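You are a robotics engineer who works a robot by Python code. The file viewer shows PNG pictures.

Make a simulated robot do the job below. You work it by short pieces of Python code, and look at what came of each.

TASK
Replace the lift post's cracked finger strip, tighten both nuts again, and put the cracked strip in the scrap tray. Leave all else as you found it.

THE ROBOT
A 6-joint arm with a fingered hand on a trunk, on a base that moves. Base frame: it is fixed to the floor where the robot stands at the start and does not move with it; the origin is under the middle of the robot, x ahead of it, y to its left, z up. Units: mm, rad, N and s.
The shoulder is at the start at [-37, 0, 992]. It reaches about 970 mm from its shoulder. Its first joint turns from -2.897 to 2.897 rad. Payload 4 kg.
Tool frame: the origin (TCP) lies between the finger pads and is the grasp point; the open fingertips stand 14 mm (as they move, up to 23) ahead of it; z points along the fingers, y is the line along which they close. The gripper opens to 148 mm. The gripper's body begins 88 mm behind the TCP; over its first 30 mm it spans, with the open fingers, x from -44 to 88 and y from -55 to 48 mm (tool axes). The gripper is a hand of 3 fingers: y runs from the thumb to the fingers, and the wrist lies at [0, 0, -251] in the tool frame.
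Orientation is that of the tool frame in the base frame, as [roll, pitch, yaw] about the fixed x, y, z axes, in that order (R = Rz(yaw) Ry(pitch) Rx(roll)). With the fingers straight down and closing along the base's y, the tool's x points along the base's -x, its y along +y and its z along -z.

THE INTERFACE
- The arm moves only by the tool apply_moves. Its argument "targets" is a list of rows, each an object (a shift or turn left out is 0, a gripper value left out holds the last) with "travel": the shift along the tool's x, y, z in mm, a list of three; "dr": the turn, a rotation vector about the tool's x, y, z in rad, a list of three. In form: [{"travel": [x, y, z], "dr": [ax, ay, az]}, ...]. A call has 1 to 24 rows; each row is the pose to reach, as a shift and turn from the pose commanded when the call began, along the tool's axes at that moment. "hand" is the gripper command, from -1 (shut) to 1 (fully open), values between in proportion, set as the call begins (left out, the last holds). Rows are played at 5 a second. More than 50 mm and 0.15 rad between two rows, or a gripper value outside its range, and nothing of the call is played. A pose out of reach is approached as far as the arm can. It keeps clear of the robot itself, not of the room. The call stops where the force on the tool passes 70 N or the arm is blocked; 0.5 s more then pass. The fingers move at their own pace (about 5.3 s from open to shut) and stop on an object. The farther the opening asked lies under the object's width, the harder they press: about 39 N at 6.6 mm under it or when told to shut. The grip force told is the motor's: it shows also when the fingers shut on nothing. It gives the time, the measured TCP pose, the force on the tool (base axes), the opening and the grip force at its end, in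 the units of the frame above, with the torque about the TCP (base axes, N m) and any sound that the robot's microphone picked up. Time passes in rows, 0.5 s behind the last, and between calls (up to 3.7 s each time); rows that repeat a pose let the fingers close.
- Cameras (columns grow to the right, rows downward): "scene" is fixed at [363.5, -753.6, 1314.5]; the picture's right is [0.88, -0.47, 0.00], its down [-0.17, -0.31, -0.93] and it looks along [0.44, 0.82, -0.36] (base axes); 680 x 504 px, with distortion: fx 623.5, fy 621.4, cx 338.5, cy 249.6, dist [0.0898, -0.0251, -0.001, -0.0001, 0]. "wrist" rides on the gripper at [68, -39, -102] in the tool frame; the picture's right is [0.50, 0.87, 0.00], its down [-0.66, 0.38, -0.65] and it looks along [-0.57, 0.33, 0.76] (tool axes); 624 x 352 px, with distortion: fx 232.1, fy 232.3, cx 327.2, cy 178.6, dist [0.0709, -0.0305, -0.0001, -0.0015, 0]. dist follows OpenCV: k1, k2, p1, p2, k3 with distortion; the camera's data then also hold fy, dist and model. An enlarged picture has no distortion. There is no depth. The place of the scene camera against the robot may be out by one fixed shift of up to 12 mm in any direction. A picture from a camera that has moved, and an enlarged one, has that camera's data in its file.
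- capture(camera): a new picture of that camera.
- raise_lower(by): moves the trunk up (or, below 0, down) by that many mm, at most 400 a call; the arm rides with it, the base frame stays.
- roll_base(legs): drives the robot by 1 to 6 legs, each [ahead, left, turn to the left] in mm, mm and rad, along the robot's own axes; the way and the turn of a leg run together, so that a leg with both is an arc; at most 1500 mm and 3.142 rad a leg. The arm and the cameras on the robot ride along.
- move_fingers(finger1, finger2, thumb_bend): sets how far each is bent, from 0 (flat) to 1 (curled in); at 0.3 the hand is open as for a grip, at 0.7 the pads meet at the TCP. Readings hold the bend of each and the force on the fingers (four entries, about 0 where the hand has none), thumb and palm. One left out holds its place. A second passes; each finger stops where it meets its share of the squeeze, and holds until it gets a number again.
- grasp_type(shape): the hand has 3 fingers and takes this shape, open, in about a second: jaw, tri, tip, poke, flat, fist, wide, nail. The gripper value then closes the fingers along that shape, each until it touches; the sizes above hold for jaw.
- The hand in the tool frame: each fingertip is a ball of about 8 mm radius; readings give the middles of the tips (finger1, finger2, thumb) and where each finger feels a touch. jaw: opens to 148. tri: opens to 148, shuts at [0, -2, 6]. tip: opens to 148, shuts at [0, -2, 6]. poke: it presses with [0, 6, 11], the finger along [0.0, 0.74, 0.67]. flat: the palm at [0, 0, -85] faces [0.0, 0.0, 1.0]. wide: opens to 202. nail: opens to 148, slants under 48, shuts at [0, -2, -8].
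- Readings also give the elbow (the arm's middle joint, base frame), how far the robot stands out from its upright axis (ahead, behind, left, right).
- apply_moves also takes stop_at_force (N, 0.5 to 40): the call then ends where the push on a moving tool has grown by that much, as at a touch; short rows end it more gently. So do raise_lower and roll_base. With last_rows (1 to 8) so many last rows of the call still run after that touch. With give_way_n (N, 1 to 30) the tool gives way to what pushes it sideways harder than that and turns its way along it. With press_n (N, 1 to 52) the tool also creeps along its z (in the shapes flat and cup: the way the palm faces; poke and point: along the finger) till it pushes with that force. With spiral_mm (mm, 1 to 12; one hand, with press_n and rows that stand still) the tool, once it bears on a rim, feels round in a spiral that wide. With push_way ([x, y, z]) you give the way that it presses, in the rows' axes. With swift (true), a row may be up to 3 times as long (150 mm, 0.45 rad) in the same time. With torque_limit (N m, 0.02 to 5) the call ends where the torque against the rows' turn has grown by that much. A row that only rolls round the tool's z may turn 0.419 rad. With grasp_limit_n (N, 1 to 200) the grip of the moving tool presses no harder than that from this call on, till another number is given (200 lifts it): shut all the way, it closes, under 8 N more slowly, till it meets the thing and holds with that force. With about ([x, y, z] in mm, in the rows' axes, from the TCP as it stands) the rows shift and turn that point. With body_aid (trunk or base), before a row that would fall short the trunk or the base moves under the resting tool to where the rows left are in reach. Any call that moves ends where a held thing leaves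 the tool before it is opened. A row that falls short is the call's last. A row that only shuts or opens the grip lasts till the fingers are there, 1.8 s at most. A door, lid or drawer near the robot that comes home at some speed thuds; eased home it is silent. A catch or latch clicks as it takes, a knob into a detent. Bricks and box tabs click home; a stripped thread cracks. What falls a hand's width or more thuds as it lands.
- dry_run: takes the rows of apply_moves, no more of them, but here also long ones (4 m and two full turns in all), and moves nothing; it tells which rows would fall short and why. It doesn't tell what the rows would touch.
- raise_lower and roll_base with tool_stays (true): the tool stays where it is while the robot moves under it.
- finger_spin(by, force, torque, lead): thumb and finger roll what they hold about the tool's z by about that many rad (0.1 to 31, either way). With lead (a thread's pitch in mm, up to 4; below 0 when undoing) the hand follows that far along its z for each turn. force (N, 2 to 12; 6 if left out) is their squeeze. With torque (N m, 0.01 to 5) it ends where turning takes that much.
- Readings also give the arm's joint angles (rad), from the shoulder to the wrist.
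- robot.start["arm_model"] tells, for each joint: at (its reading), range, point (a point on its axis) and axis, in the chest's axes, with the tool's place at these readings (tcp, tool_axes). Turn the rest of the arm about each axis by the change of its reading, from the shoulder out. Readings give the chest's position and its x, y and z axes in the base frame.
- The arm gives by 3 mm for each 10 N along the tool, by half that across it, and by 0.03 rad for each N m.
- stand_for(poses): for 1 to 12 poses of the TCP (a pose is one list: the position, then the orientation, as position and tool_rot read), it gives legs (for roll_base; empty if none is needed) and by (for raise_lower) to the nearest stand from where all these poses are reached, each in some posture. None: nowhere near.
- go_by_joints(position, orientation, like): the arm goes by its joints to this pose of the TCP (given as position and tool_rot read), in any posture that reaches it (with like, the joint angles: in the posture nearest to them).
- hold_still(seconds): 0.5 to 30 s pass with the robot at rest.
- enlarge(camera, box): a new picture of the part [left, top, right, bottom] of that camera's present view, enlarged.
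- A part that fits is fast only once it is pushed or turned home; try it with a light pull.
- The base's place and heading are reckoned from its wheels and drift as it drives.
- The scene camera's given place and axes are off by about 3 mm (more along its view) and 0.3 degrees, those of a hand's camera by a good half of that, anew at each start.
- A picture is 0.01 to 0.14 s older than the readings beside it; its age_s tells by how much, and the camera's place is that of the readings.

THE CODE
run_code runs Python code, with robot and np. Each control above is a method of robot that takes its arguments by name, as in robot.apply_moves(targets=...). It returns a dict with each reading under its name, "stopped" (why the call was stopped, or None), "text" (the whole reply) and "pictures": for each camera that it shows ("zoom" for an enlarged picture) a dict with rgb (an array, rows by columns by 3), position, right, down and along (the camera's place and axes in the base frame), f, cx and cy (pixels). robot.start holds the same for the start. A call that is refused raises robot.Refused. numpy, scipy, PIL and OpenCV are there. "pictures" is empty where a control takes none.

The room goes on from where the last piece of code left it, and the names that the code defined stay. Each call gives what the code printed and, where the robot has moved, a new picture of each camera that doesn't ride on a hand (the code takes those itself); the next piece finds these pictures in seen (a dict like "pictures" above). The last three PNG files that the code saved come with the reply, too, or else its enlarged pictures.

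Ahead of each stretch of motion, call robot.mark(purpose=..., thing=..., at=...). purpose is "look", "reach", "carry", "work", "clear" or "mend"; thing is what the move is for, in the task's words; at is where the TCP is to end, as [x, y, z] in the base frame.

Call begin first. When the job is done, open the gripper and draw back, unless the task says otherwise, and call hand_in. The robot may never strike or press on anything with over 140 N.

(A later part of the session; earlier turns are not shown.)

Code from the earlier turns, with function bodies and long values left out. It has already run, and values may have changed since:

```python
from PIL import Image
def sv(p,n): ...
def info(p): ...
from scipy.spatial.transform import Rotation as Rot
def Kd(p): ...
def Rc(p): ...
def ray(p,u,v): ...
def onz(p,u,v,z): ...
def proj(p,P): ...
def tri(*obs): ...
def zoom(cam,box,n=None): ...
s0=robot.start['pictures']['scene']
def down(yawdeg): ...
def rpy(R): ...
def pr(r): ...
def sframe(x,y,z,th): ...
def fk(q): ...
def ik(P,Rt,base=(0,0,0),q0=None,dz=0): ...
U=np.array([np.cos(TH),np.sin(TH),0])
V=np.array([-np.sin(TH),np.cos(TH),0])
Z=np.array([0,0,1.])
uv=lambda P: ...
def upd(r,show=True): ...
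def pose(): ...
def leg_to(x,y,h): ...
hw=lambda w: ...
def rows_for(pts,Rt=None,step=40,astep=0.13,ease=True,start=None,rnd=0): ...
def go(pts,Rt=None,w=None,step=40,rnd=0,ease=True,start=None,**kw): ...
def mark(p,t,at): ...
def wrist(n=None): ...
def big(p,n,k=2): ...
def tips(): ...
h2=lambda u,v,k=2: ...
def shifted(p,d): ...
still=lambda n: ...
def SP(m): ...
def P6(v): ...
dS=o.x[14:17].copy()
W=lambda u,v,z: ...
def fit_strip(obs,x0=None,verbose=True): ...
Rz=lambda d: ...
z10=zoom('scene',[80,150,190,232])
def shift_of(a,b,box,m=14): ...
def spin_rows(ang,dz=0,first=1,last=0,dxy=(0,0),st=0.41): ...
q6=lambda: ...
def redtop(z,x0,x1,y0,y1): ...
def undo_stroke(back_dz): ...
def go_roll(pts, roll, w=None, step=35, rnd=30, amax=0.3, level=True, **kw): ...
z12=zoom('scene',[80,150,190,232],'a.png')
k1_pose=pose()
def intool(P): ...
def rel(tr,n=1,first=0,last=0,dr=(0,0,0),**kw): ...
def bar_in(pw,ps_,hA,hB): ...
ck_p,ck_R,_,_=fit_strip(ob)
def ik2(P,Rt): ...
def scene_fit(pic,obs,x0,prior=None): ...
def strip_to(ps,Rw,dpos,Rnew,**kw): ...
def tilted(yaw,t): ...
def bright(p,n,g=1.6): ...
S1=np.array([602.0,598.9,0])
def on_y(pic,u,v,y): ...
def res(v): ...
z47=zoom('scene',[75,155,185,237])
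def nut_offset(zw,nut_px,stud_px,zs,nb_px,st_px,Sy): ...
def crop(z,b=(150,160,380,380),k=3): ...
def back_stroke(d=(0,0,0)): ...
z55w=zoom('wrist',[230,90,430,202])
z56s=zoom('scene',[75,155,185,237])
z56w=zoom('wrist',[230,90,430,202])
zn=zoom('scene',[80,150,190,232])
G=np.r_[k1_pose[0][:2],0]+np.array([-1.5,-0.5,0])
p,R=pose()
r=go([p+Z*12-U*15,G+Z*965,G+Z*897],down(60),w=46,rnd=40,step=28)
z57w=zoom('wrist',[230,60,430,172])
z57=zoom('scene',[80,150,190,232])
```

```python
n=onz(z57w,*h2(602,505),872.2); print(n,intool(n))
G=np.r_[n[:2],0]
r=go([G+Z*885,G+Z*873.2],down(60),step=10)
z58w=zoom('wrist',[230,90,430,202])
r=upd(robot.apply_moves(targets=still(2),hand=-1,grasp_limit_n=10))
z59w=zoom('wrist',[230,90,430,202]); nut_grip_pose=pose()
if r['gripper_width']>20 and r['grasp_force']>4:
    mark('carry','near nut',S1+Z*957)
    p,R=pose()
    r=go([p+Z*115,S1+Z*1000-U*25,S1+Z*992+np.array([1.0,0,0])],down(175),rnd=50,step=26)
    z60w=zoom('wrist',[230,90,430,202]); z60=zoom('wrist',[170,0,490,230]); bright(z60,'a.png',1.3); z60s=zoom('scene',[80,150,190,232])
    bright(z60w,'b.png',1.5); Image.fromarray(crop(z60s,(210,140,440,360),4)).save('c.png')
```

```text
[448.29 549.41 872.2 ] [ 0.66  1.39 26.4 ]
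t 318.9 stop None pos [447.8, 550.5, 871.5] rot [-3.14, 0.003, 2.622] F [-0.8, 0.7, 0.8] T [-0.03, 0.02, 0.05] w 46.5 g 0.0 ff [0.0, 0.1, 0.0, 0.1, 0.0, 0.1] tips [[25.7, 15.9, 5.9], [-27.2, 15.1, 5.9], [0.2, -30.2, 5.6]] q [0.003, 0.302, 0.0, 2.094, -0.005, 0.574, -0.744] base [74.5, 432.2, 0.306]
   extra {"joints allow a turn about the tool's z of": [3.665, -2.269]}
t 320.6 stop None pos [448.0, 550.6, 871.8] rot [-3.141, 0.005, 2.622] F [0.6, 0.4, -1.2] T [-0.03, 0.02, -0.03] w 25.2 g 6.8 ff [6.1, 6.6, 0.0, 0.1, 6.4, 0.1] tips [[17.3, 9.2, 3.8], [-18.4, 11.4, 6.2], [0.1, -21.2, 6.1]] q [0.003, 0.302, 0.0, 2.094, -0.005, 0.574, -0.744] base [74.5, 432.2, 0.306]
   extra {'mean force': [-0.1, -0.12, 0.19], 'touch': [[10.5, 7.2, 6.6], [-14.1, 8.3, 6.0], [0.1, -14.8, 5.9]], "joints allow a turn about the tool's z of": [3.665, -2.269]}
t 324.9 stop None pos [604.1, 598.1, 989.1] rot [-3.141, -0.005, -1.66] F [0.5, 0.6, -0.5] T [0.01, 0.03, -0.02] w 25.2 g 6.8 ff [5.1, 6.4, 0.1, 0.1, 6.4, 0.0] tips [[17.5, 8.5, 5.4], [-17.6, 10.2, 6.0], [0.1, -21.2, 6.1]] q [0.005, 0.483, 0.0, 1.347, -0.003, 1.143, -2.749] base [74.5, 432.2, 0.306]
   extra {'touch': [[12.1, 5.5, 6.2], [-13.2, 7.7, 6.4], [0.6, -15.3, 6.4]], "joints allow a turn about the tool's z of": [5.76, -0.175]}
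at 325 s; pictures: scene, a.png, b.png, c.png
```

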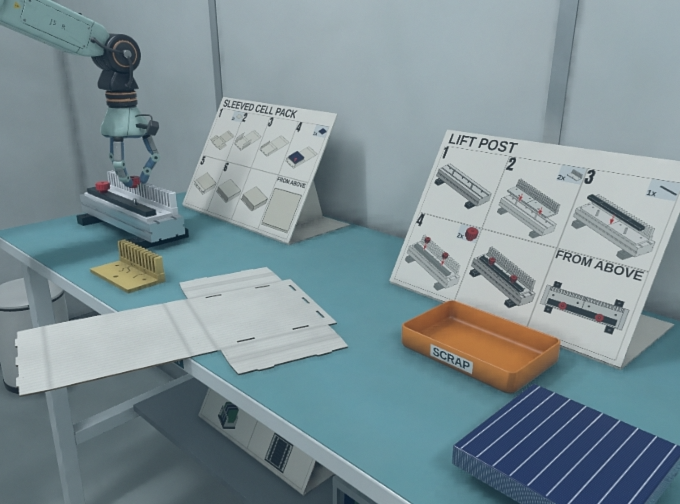

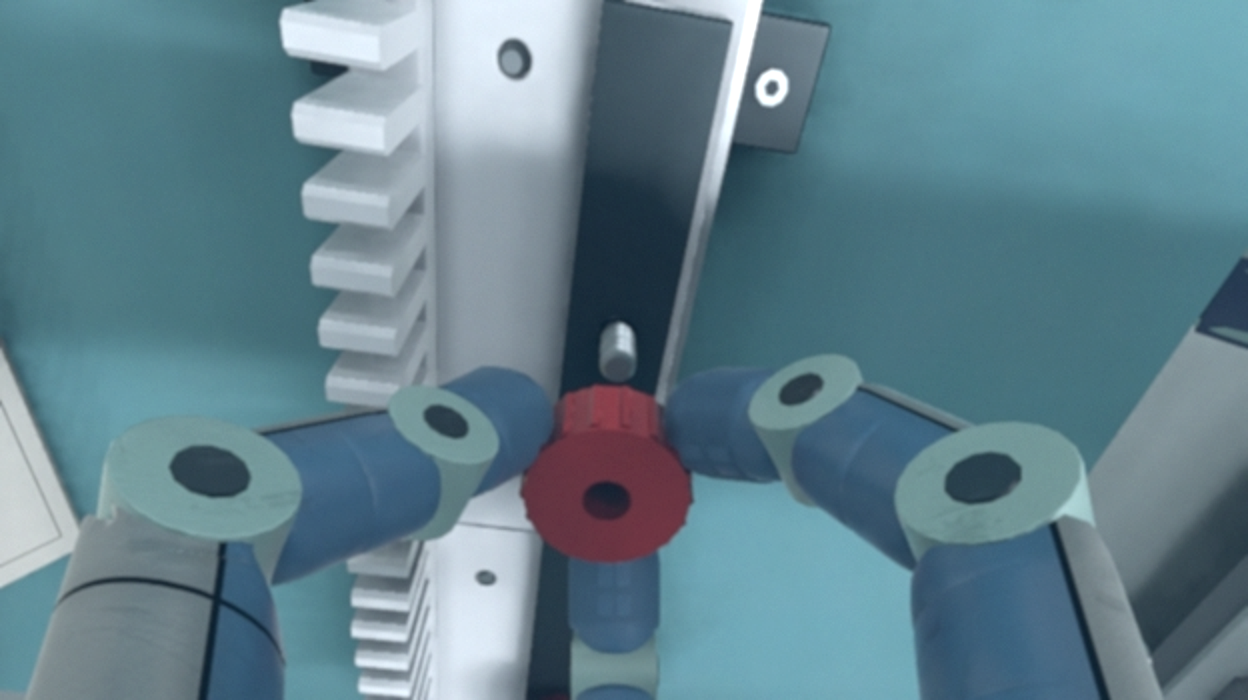

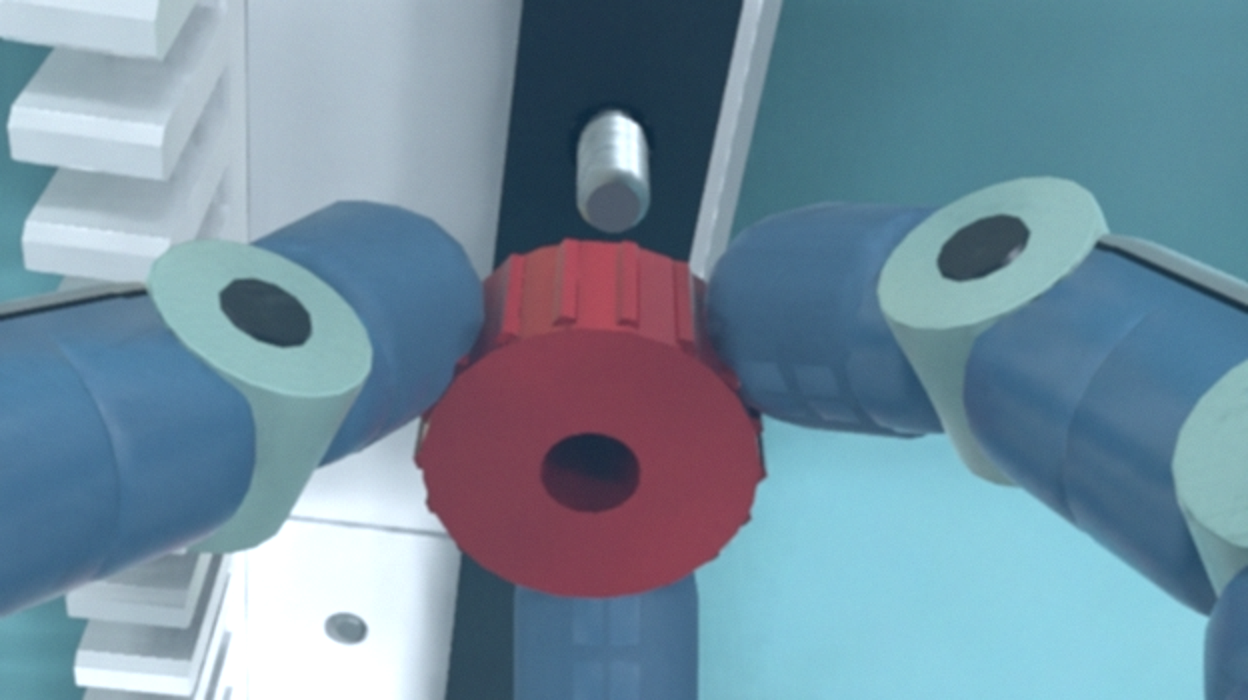

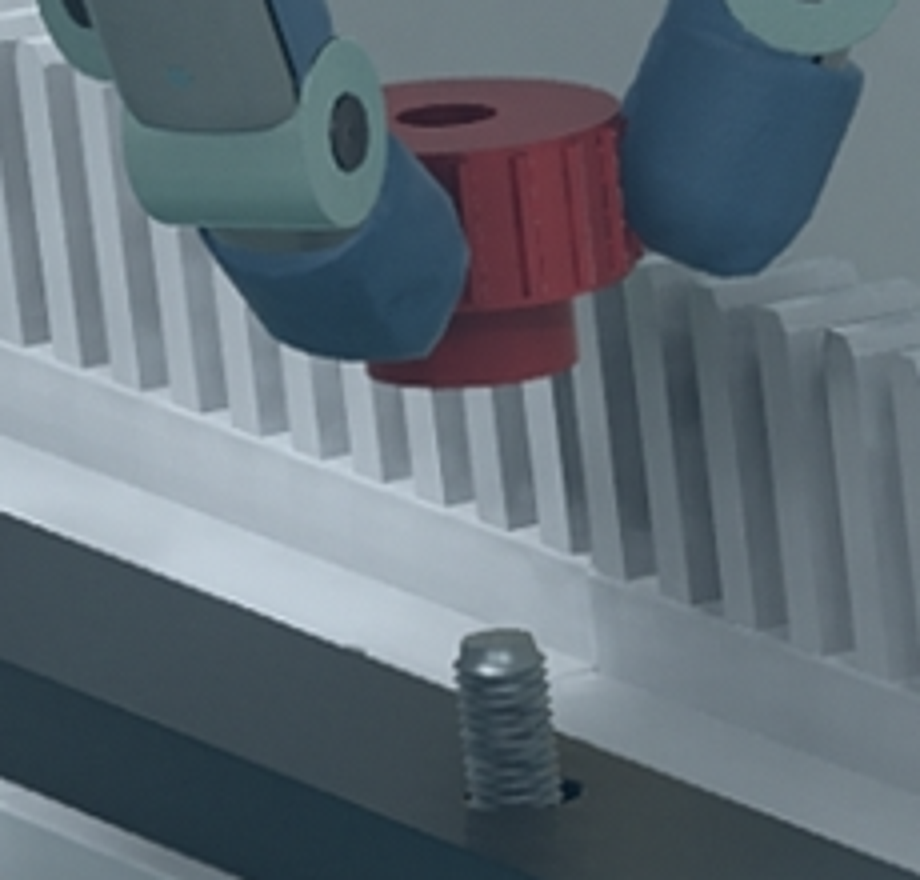

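```python
c4=lambda u,v:(210+(u+.5)/4-.5,140+(v+.5)/4-.5)
gap=nut_offset(z60w,h2(590,472),h2(613,206),z60s,c4(473,363),c4(497,639),599)
p,R=pose(); top=1.3
stud60=onz(z60w,*h2(613,206),p[2]+top-21.6-gap); d=stud60-onz(z60w,*h2(590,472),p[2]+top); print(d)
ref60=onz(z60,*h2(514,59),918.2); ref60b=onz(z60w,*h2(346,628),918.2)
r=go([p+np.r_[d[:2],-(gap-3)]],down(175),step=7)
z61w=zoom('wrist',[230,90,430,202]); z61=zoom('wrist',[170,0,490,230]); bright(z61,'a.png',1.3); z61s=zoom('scene',[80,150,190,232])
Image.fromarray(crop(z61s,(210,140,440,360),4)).save('b.png')
```

```text
scene nut bottom [603.3  599.   968.97] stud top [602.55 599.   944.17] lateral stud-nut -0.75 gap 24.8
1.0 nut [-1.35 -0.5  -1.01] stud [603.2  597.28 943.7 ] d [ -1.52  -2.13 -46.4 ] lat -1.16
2.0 nut [-0.68 -0.87 -2.  ] stud [603.43 596.82 944.7 ] d [ -1.6   -1.89 -46.4 ] lat -1.29
3.0 nut [-0.01 -1.25 -3.  ] stud [603.65 596.35 945.7 ] d [ -1.69  -1.66 -46.4 ] lat -1.42
[ -1.54  -2.06 -46.4 ]
t 326.0 stop None pos [602.2, 597.0, 967.6] rot [3.138, -0.003, -1.66] F [0.1, -0.1, -0.5] T [0.02, -0.01, 0.0] w 25.1 g 6.5 ff [5.3, 6.7, 0.0, 0.1, 6.9, 0.0] tips [[16.9, 8.9, 6.2], [-17.6, 10.2, 6.0], [0.1, -21.2, 6.1]] q [0.009, 0.503, 0.0, 1.377, 0.003, 1.1, -2.756] base [74.5, 432.2, 0.306]
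   extra {'touch': [[10.9, 5.9, 5.8], [-13.5, 7.2, 5.7], [0.3, -14.4, 6.2]], "joints allow a turn about the tool's z of": [5.76, -0.175]}
at 326 s; pictures: scene, a.png, b.png
```

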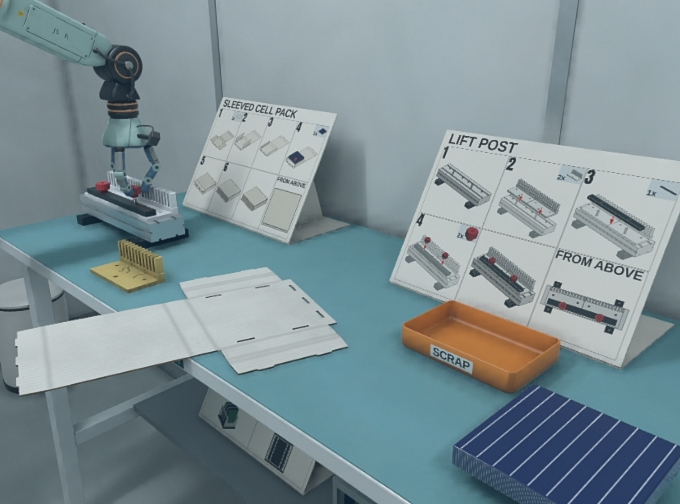

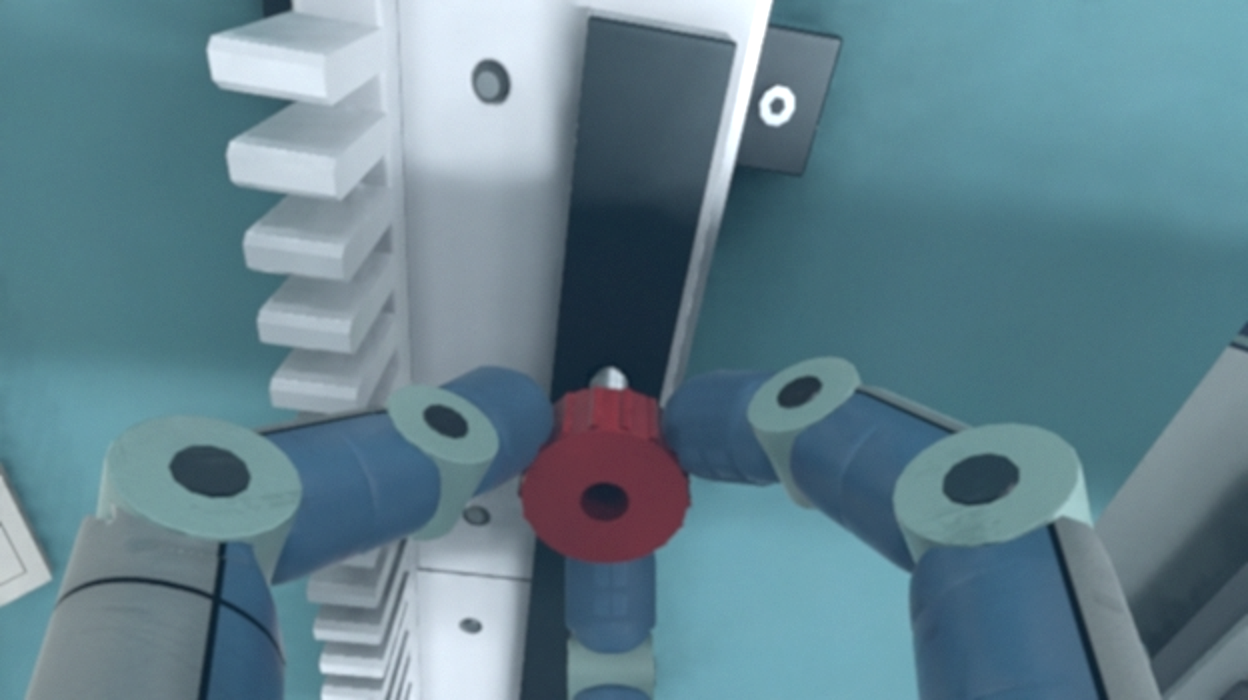

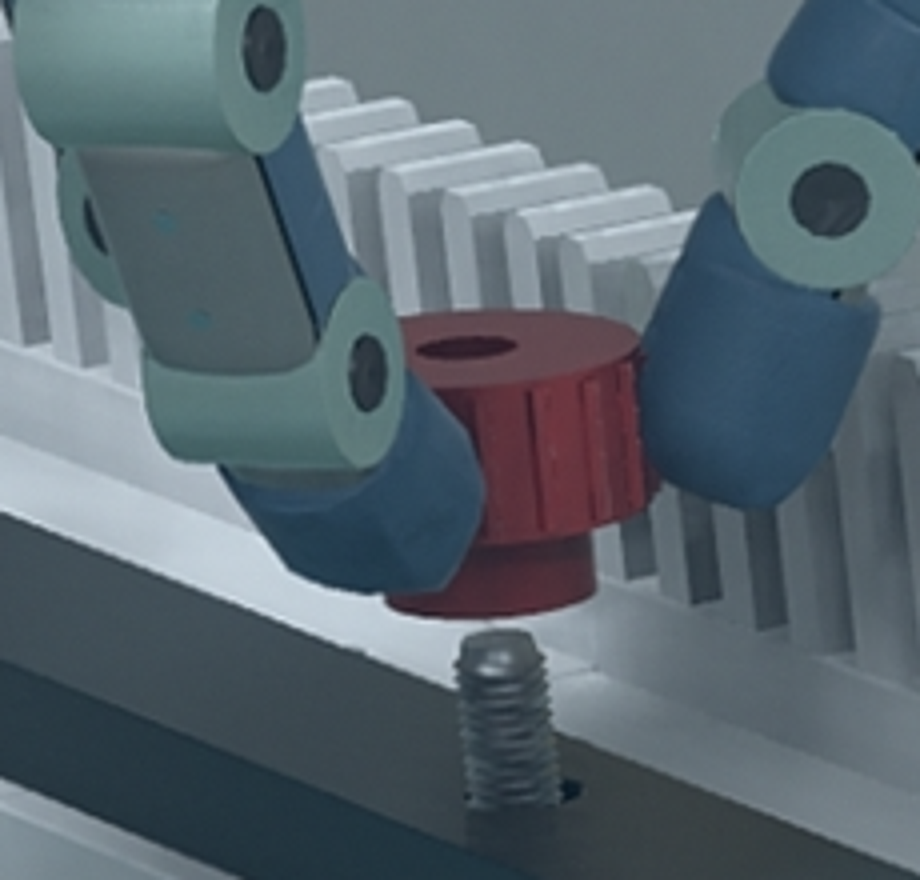

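```python
p,R=pose()
ref=onz(z61,*h2(491,81),918.2); refb=onz(z61,*h2(471,626),918.2); nn=onz(z61,*h2(604,501),p[2]+1.3)
d=(stud60+ref-ref60)-nn; print(d,(stud60+refb-ref60b)-nn)
dxy=np.r_[np.clip(d[:2]*0.6,-1,1),0]
r=go([p+dxy-Z*1.5,p+dxy-Z*15],step=1.5,ease=False,stop_at_force=3)
z62s=zoom('scene',[80,150,190,232]); print(redtop(z62s,310,360,200,360))
ims=[crop(z62s,(210,160,440,380))]
if r['stopped'] and r['position'][2]<958:
    mark('work','near nut',S1+Z*953)
    r=upd(robot.apply_moves(targets=spin_rows(5.55,1.5,first=0,st=0.35),torque_limit=0.2))
    z63s=zoom('scene',[80,150,190,232]); print(redtop(z63s,310,360,200,360)); ims.append(crop(z63s,(210,160,440,380)))
    z63w=zoom('wrist',[230,90,430,202]); bright(z63w,'b.png',1.3)
Image.fromarray(np.hstack(ims)).save('a.png')
```

```text
[ -0.58  -0.99 -24.9 ] [ -0.44  -0.69 -24.9 ]
t 328.5 stop None pos [601.8, 595.8, 955.1] rot [3.139, -0.003, -1.66] F [1.8, 2.0, 1.5] T [0.03, -0.08, -0.01] w 26.5 g 7.3 ff [4.9, 7.0, 0.0, 0.0, 8.4, 0.0] tips [[16.2, 8.6, 5.2], [-17.6, 10.2, 6.0], [0.4, -19.9, 5.1]] q [0.01, 0.515, 0.0, 1.396, 0.005, 1.066, -2.759] base [74.5, 432.2, 0.308]
   extra {'touch': [[11.4, 5.6, 5.2], [-14.4, 7.0, 6.4], [-0.1, -14.9, 5.1]], "joints allow a turn about the tool's z of": [5.76, -0.175]}
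(261, 329)
at 329 s; pictures: scene, a.png
```

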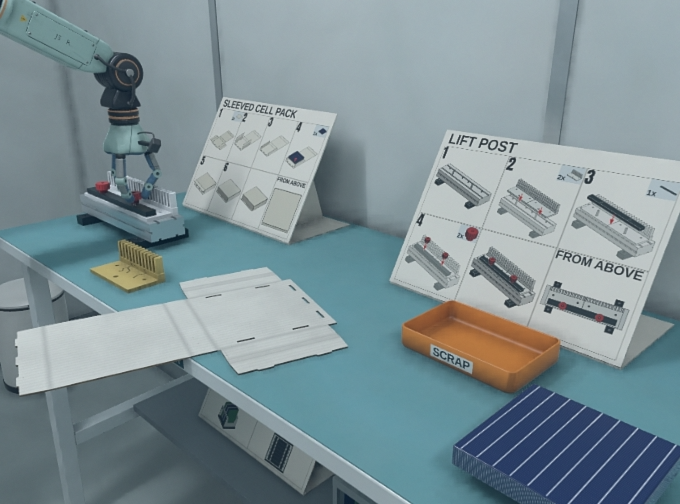

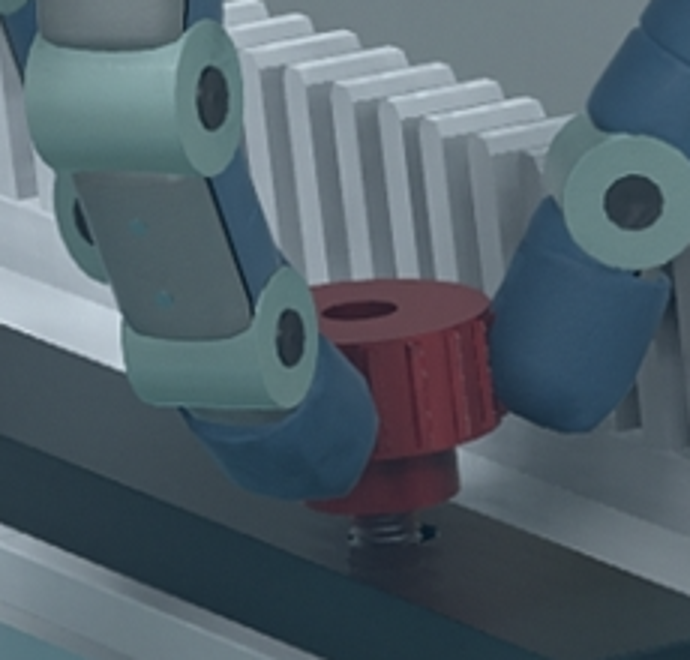

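```python
mark('work','near nut',S1+Z*953)
p,R=pose(); t=R.T@np.array([0.6,1.0,0])
rows=spin_rows(5.55,1.3,first=1,st=0.35)
rows=[{'travel':[float(t[0]),float(t[1]),rw['travel'][2]],'dr':rw['dr']} for rw in rows]
r=upd(robot.apply_moves(targets=rows,torque_limit=0.2))
z63s=zoom('scene',[80,150,190,232]); print(redtop(z63s,310,360,200,360))
z63w=zoom('wrist',[230,90,430,202]); bright(z63w,'b.png',1.3)
Image.fromarray(np.hstack([crop(z62s,(210,160,440,380)),crop(z63s,(210,160,440,380))])).save('a.png')
```

```text
t 332.3 stop None pos [602.3, 596.5, 954.0] rot [-3.135, 0.003, -0.922] F [2.5, -1.2, 5.3] T [-0.01, -0.06, 0.02] w 25.7 g 10.0 ff [8.7, 9.9, 0.0, 0.0, 10.9, 0.0] tips [[16.2, 8.6, 5.2], [-17.8, 9.7, 6.2], [-0.6, -20.8, 5.8]] q [0.012, 0.511, 0.0, 1.405, 0.009, 1.052, 2.784] base [74.5, 432.2, 0.306]
   extra {'touch': [[10.8, 8.0, 5.3], [-13.3, 7.2, 5.9], [0.2, -15.4, 5.8]], "joints allow a turn about the tool's z of": [0.175, -5.76]}
(264, 333)
at 332 s; pictures: scene, b.png, a.png
```

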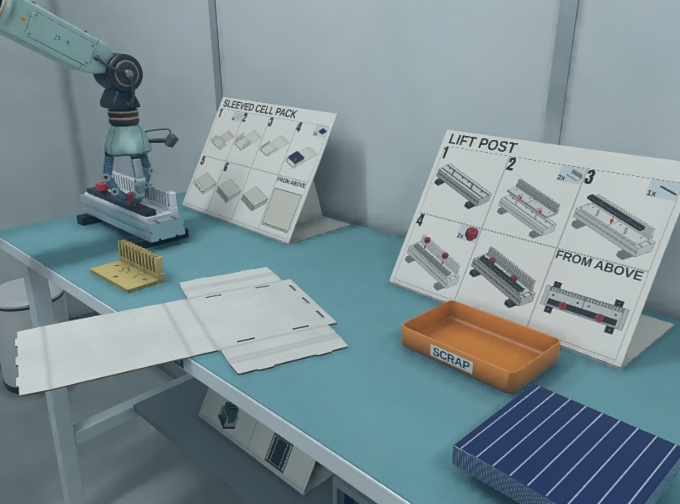

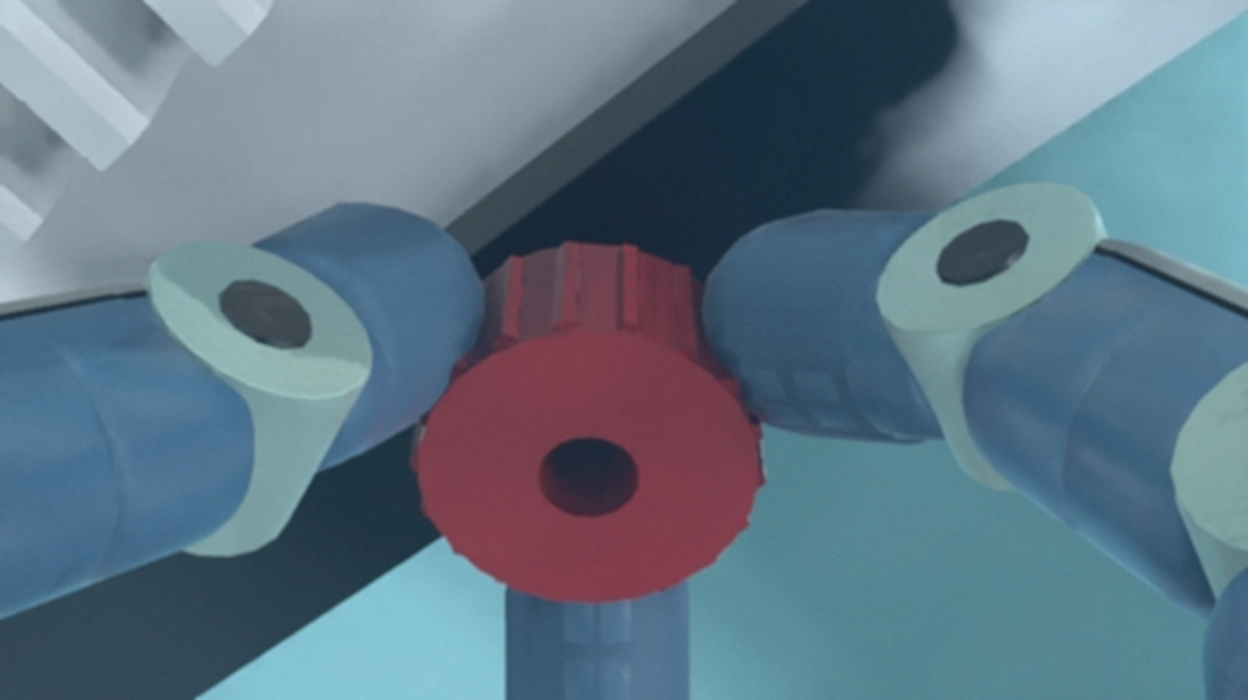

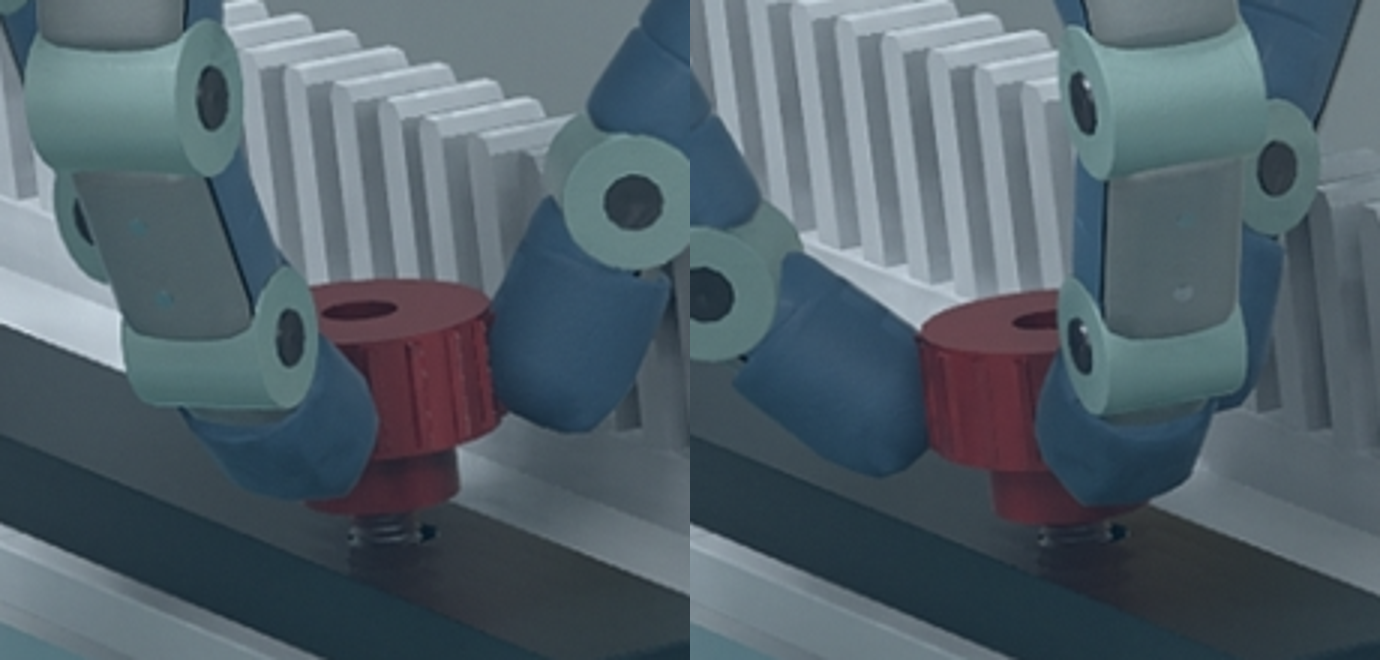

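```python
def back_stroke(d=(0,0,0),to=-2.8):
    p,R=pose(); t=R.T@np.array(d,float); ang=to-q6()
    rows=spin_rows(ang,0,first=1)
    rows=[{'travel':[float(x) for x in t],'dr':rw['dr']} for rw in rows]
    if np.any(t): rows=still(1)+rows
    return upd(robot.apply_moves(targets=rows,hand=hw(36)),False)
ims=[]
for i in range(4):
    rb=back_stroke((0.5,0.5,3.8) if i==0 else (0,0,0)); print('  back',rb['position'],rb['stopped'],rb['contact_force'])
    last=i==3
    r=upd(robot.apply_moves(targets=spin_rows(5.6 if not last else 5.0,1.1 if not last else 1.0,first=2 if last else 1,st=0.41 if not last else 0.23),hand=-1,grasp_limit_n=15 if last else 9,torque_limit=0.15),False)
    z=zoom('scene',[80,150,190,232]); ims.append(crop(z,(210,160,440,380),2))
    print(r['time_s'],r['stopped'],r['position'],r['contact_force'],r['torque'],q6(),r['finger forces'],redtop(z,310,360,200,380),{k:v for k,v in r.items() if 'sound' in k})
    if r['stopped']: break
Image.fromarray(np.hstack(ims)).save('a.png')
z64w=zoom('wrist',[230,90,430,202]); bright(z64w,'b.png',1.3); z64s=z
```

```text
back [602.6, 597.4, 957.2] None [1.4, -0.2, -0.8]
341.6 None [602.0, 597.1, 954.9] [0.4, 0.2, 0.6] [0.04, -0.03, 0.0] 2.808 [8.4, 7.5, 0.0, 0.0, 8.3, 0.0] (268, 336) {}
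  back [602.9, 598.9, 953.8] None [0.3, 0.3, 0.9]
349.7 None [602.0, 598.6, 952.7] [-0.8, 1.5, 0.2] [0.0, 0.0, 0.03] 2.794 [7.8, 8.2, 0.0, 0.0, 8.6, 0.1] (271, 339) {}
  back [603.3, 597.9, 954.7] None [0.5, -0.2, -0.3]
358.2 None [602.5, 598.0, 951.4] [-1.3, -0.1, 0.1] [0.0, 0.02, 0.04] 2.803 [7.8, 8.1, 0.0, 0.0, 8.0, 0.0] (274, 342) {}
  back [601.2, 597.5, 952.9] None [-0.6, 0.0, 0.5]
369.2 stopped in row 23: the torque grew by the amount asked; the commanded pose is now the measured one [602.1, 597.5, 951.6] [1.7, -2.1, -0.7] [-0.04, 0.0, 0.19] 1.772 [12.9, 15.2, 0.1, 0.0, 12.8, 0.0] (269, 344) {}
at 369 s; pictures: scene, a.png, b.png
```

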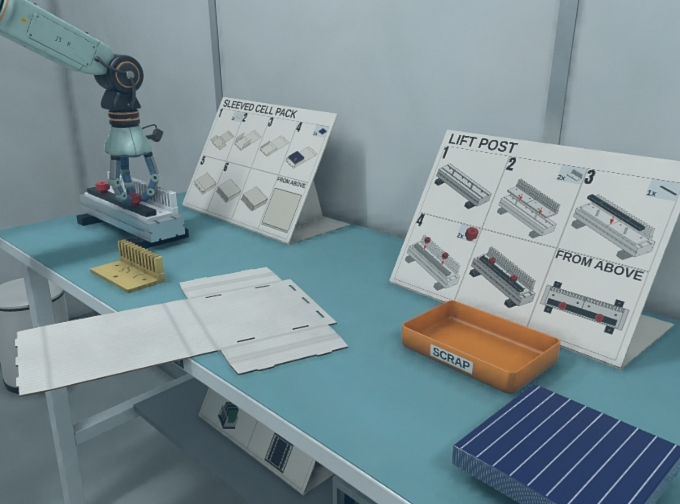

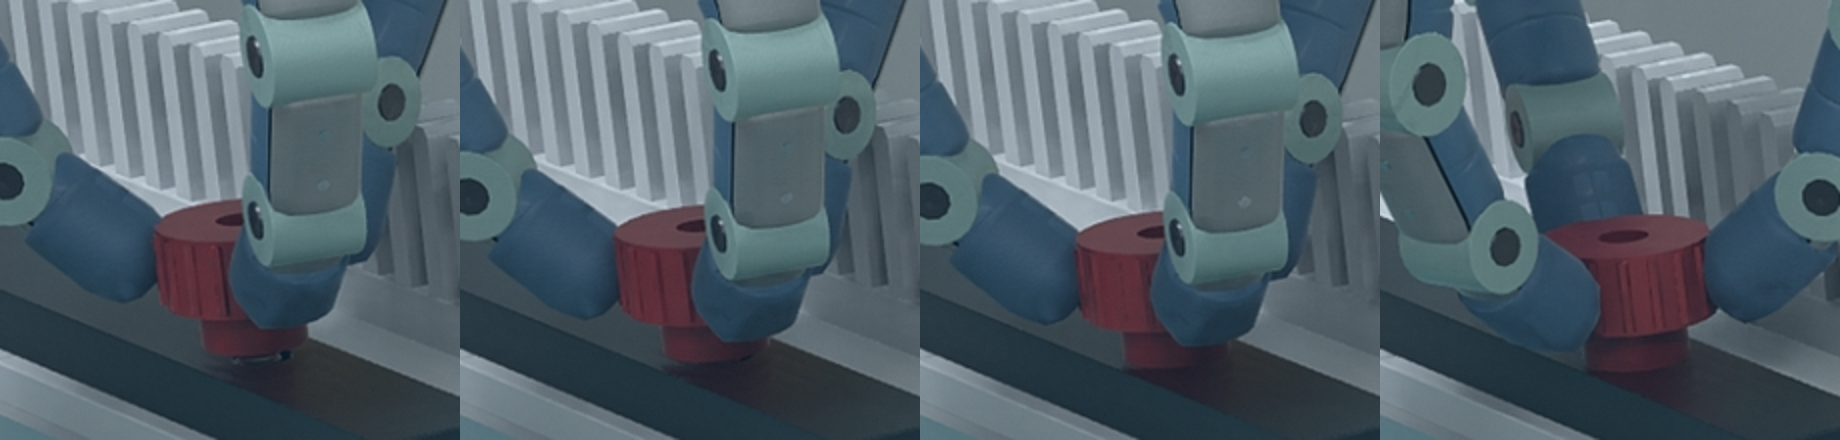

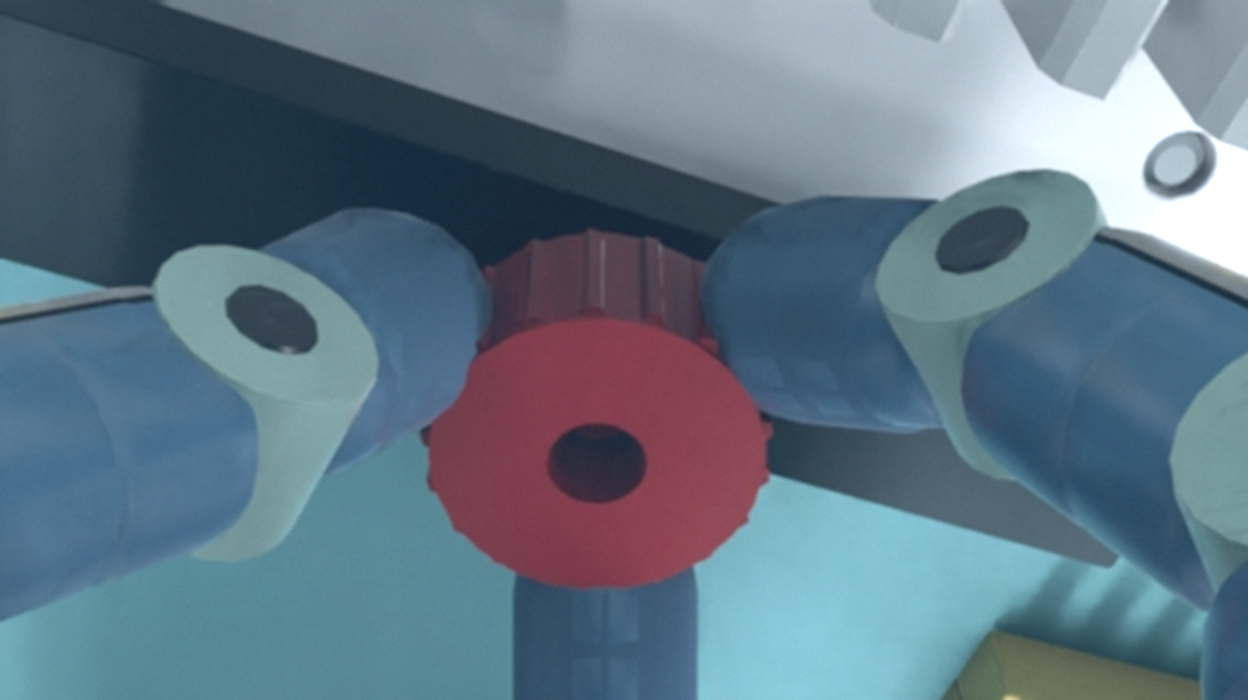

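```python
r=upd(robot.apply_moves(targets=spin_rows(0.16,0.03,first=1,st=0.055),grasp_limit_n=20,torque_limit=0.25))
z65w=zoom('wrist',[230,90,430,202]); T1=r['torque'][2]
r=upd(robot.apply_moves(targets=spin_rows(0.45,0.05,first=0,st=0.05),torque_limit=float(max(0.06,0.43-T1)))); print(r['text'][-200:])
z66w=zoom('wrist',[230,90,430,202]); z66s=zoom('scene',[80,150,190,232])
Image.fromarray(np.hstack([crop(z,(200,100,400,300),3) for z in (z64w,z65w,z66w)])).point(lambda v:min(255,int(v*1.8))).save('a.png')
Image.fromarray(np.hstack([crop(z10,(210,160,440,380)),crop(z66s,(210,160,440,380))])).save('b.png')
```

```text
t 370.4 stop None pos [602.0, 597.5, 951.3] rot [-3.136, 0.003, -0.065] F [-0.3, -0.5, -0.1] T [0.02, 0.02, 0.29] w 25.8 g 20.2 ff [17.3, 18.7, 0.0, 0.1, 17.9, 0.1] tips [[15.7, 8.8, 5.1], [-17.1, 10.1, 5.0], [-0.4, -19.7, 4.9]] q [0.01, 0.52, 0.0, 1.398, 0.005, 1.056, 1.93] base [74.5, 432.2, 0.308]
   extra {'touch': [[11.2, 6.5, 5.0], [-12.9, 6.8, 6.0], [0.1, -15.8, 5.5]], "joints allow a turn about the tool's z of": [1.047, -4.887]}
t 373.0 stop stopped in row 8: the torque grew by the amount asked; the commanded pose is now the measured one pos [601.8, 597.6, 951.3] rot [3.141, -0.003, -0.408] F [0.3, -0.3, 0.4] T [-0.01, -0.02, 0.4] w 25.9 g 20.4 ff [19.6, 20.7, 0.0, 0.1, 19.6, 0.0] tips [[17.1, 9.1, 6.3], [-15.4, 11.0, 4.5], [-0.4, -19.7, 4.9]] q [0.007, 0.518, 0.0, 1.4, 0.0, 1.052, 2.278] base [74.5, 432.2, 0.306]
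   extra {'touch': [[11.5, 6.3, 5.0], [-12.1, 8.7, 4.8], [1.5, -14.2, 4.4]], "joints allow a turn about the tool's z of": [0.698, -5.236], 'stopped in row 8': 'the torque grew by the amount asked; the commanded pose is now the measured one'}
415.0, 1080.0]
chest axes: [[0.9399, 0.2972, -0.1678], [-0.3015, 0.9535, 0.0], [0.16, 0.0506, 0.9858]]
stopped in row 8: the torque grew by the amount asked; the commanded pose is now the measured one
at 373 s; pictures: scene, a.png, b.png
```

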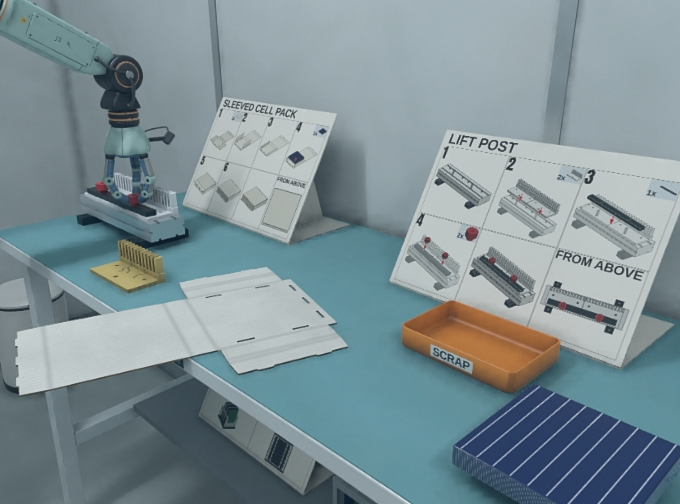

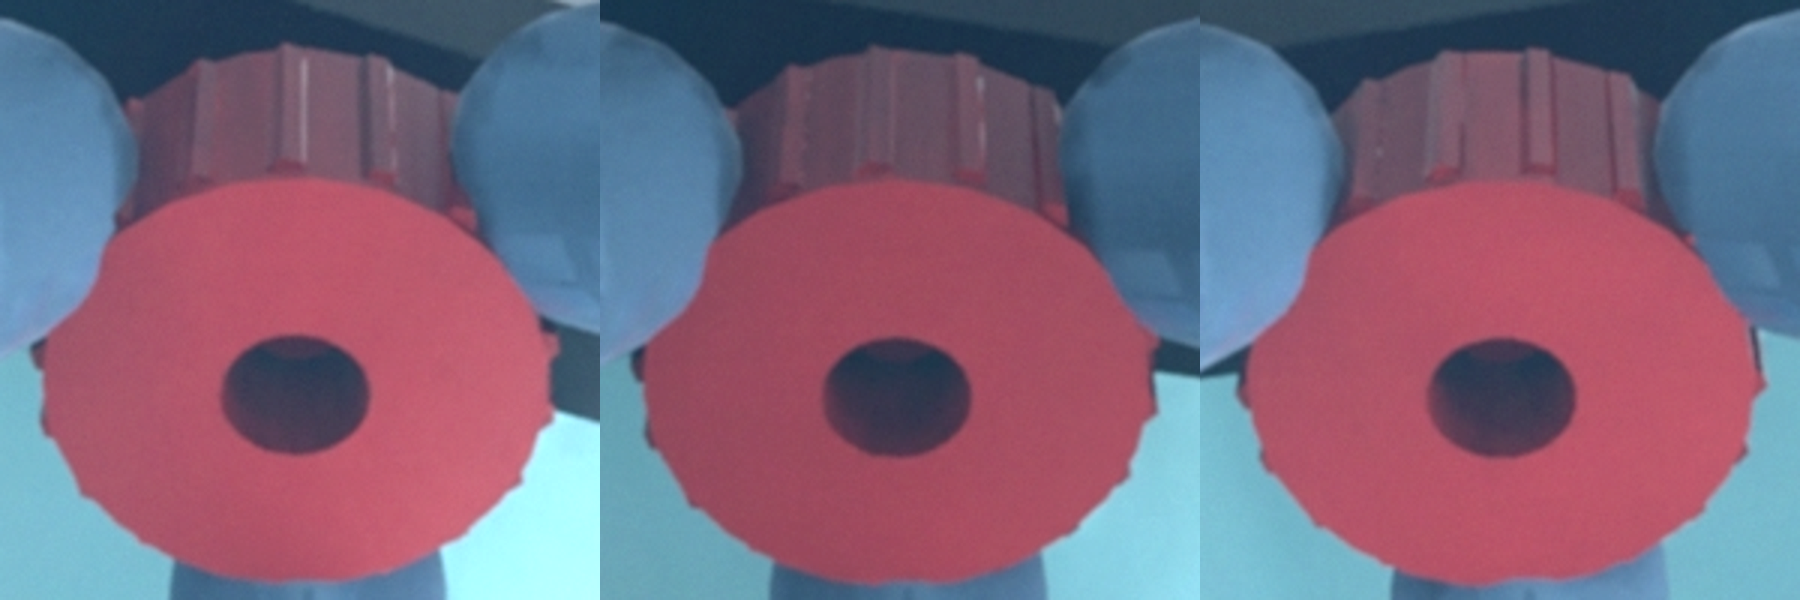

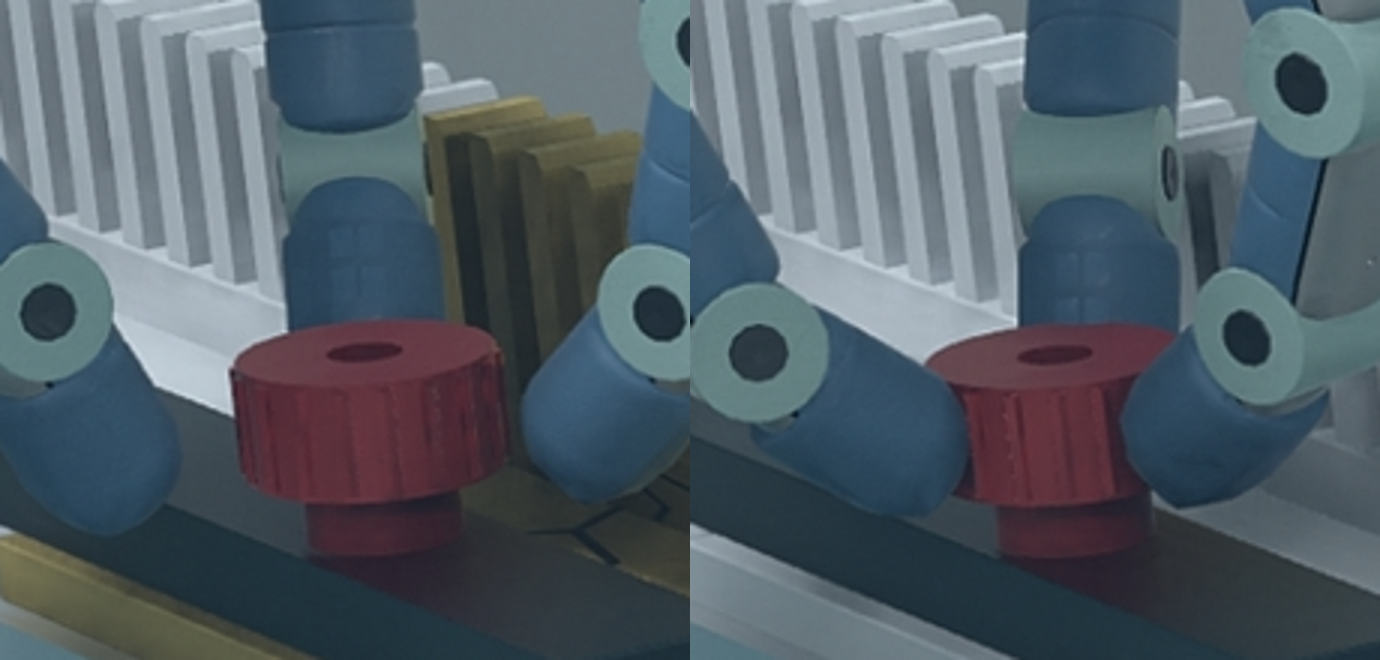

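```python
p,R=pose()
mark('clear','near nut',p+Z*30)
r=rel((0,0,-26),n=3,first=1,hand=hw(38))
Rh_des=np.diag([-1,1,-1.])@Rot.from_euler('x',np.radians(4)).as_matrix(); ph_des=np.array([0,-52.3,40.])
Rck=Rz(-72.7)@Rh_des.T; G=ck_p-Rck@ph_des
mark('reach','cracked finger strip',G)
p,R=pose()
r=go([p+Z*12-U*12-V*12,G+Z*85,G+Z*34],Rck,w=56,rnd=40,step=28)
w67=wrist(); z67w=zoom('wrist',[150,0,470,200]); big(z67w,'b.png'); z67=zoom('scene',[390,285,575,410],'c.png')
```

```text
t 374.8 stop None pos [602.2, 597.4, 977.3] rot [3.141, -0.002, -0.421] F [-0.7, 1.2, 1.0] T [0.05, 0.0, 0.0] w 37.7 g 0.1 ff [0.1, 0.0, 0.0, 0.1, 0.0, 0.1] tips [[23.3, 13.1, 5.7], [-23.6, 13.9, 6.1], [0.1, -26.1, 6.0]] q [0.007, 0.49, 0.0, 1.37, 0.0, 1.11, 2.29] base [74.5, 432.2, 0.306]
   extra {"joints allow a turn about the tool's z of": [0.698, -5.236]}
t 379.7 stop None pos [568.1, 404.7, 921.1] rot [-3.071, 0.001, 1.871] F [-0.7, -0.3, 1.1] T [0.0, -0.01, 0.02] w 55.6 g 0.1 ff [0.1, 0.0, 0.1, 0.1, 0.0, 0.1] tips [[30.7, 18.2, 5.8], [-31.5, 17.9, 5.9], [-0.4, -36.0, 5.2]] q [0.347, 0.461, 0.0, 1.623, 0.04, 0.967, -0.363] base [74.5, 432.2, 0.306]
   extra {"joints allow a turn about the tool's z of": [3.316, -2.618]}
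at 380 s; pictures: scene, b.png, c.png
```

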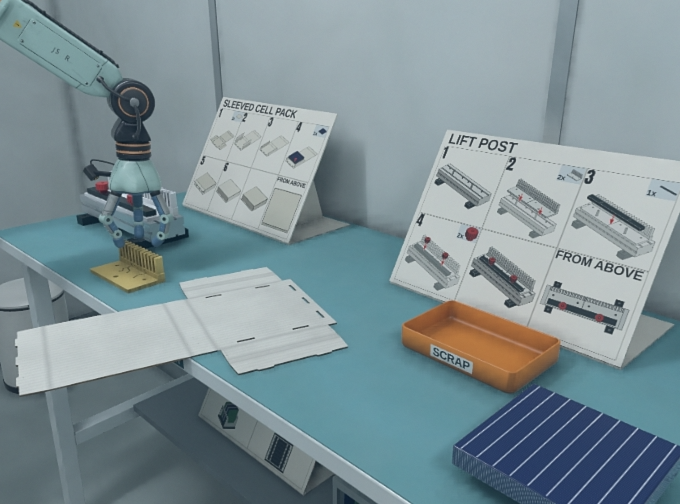

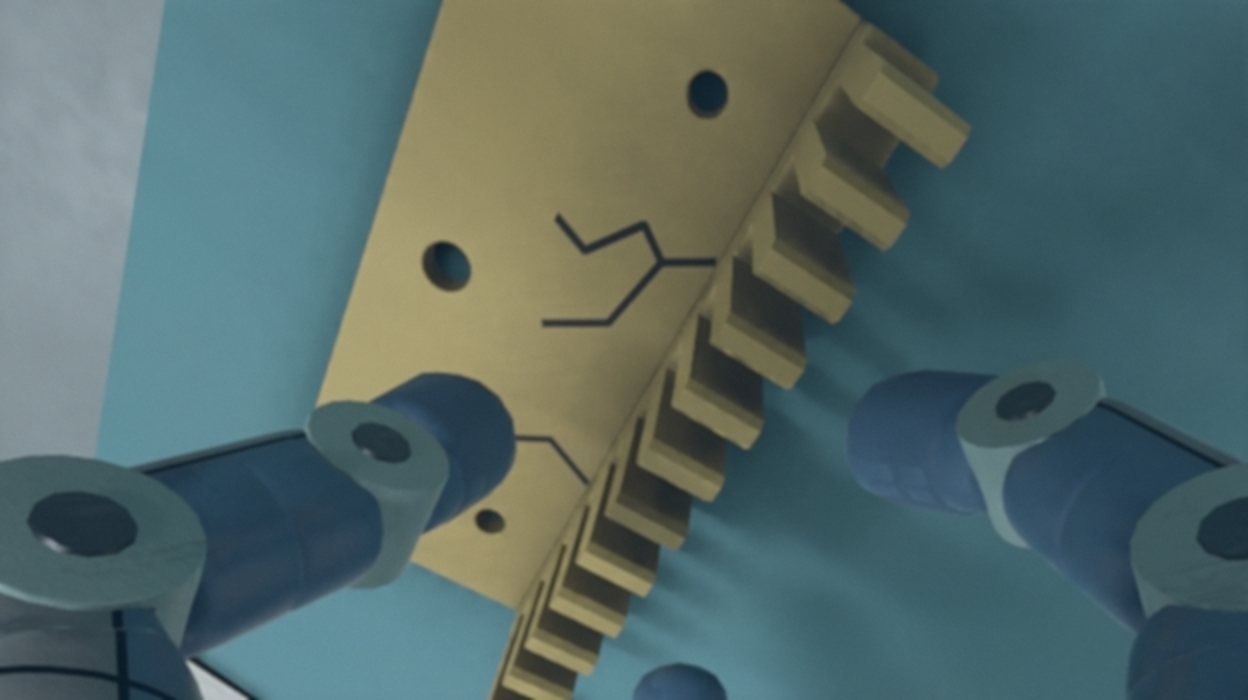

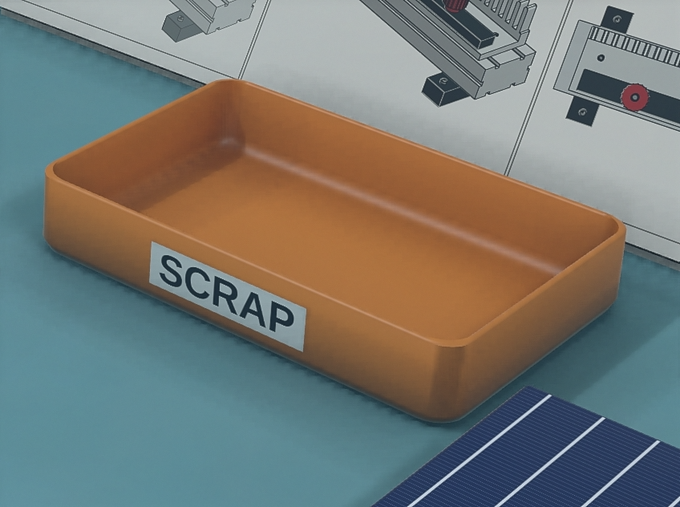

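```python
ob=[(z67w,k,a,b,2) for k,(a,b) in dict(hole=(447,266),h1=(707,95),h2=(490,521),C=(862,21),t1i=(868,70),t1o=(958,149),D=(516,609)).items()]
ck_p,ck_R,_,_=fit_strip(ob)
G=ck_p-Rck@ph_des; print(G)
st=shifted(z67,dS)
base_c=onz(st,447,421,852); o_,r_=ray(st,449,346); t_=np.linalg.norm(base_c[:2]-o_[:2])/np.linalg.norm(r_[:2]); hrim=(o_+t_*r_)[2]; print('rim z',hrim)
rim={k:uv(onz(st,*q,hrim)) for k,q in dict(f1=(70,184),f2=(420,340),b1=(255,83),b2=(605,213),l1=(62,159),l2=(205,86),r1=(478,337),r2=(615,239)).items()}; print(rim)
print('sign',uv(onz(shifted(s0,dS),389,282,851)),uv(onz(shifted(s0,dS),621,367,851)))
r=go([G+Z*18,G],Rck,step=12,rnd=8)
r=upd(robot.apply_moves(targets=still(5),hand=-1,grasp_limit_n=15)); print(r['bend'])
z68w=zoom('wrist',[150,0,470,200]); big(z68w,'a.png')
```

```text
strip [515.03 388.28 852.11] [  1.45  -0.55 -72.98] rms 1.43 in hand [  0.07 -50.55  72.73]
[567.51 404.62 888.37]
rim z 882.0720247708231
{'f1': array([ 781.49, -340.2 ,  882.07]), 'f2': array([ 777.17, -499.15,  882.07]), 'b1': array([ 909.95, -339.2 ,  882.07]), 'b2': array([ 907.94, -501.69,  882.07]), 'l1': array([ 795.93, -324.53,  882.07]), 'l2': array([ 892.31, -325.6 ,  882.07]), 'r1': array([ 793.15, -512.54,  882.07]), 'r2': array([ 891.68, -513.98,  882.07])}
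sign [ 945.36 -164.59  851.  ] [ 948.11 -581.56  851.  ]
t 380.9 stop None pos [568.4, 403.6, 888.6] rot [-3.069, 0.0, 1.876] F [0.1, -0.5, -0.5] T [0.01, -0.03, -0.03] w 55.6 g 0.1 ff [0.1, 0.0, 0.0, 0.0, 0.0, 0.0] tips [[30.7, 18.2, 5.8], [-31.5, 17.9, 5.9], [-0.4, -36.0, 5.2]] q [0.346, 0.51, 0.0, 1.646, 0.042, 0.897, -0.37] base [74.5, 432.2, 0.306]
   extra {"joints allow a turn about the tool's z of": [3.316, -2.618]}
t 384.0 stop None pos [568.6, 403.5, 888.5] rot [-3.07, -0.001, 1.878] F [0.4, 0.1, -0.2] T [-0.01, 0.02, 0.03] w 18.3 g 13.7 ff [7.8, 8.0, 0.1, 0.0, 14.7, 0.1] tips [[9.7, 7.7, 2.5], [-10.6, 7.9, 2.7], [-0.1, -15.0, 6.0]] q [0.346, 0.51, 0.0, 1.646, 0.042, 0.895, -0.37] base [74.5, 432.2, 0.306]
   extra {'mean force': [0.22, -0.04, 0.18], 'touch': [[7.7, 3.1, 4.4], [-9.9, 3.2, 3.7], [1.1, -11.2, 5.1]], "joints allow a turn about the tool's z of": [3.316, -2.618]}
[0.69, 0.69, 0.66]
at 384 s; pictures: scene, a.png
```

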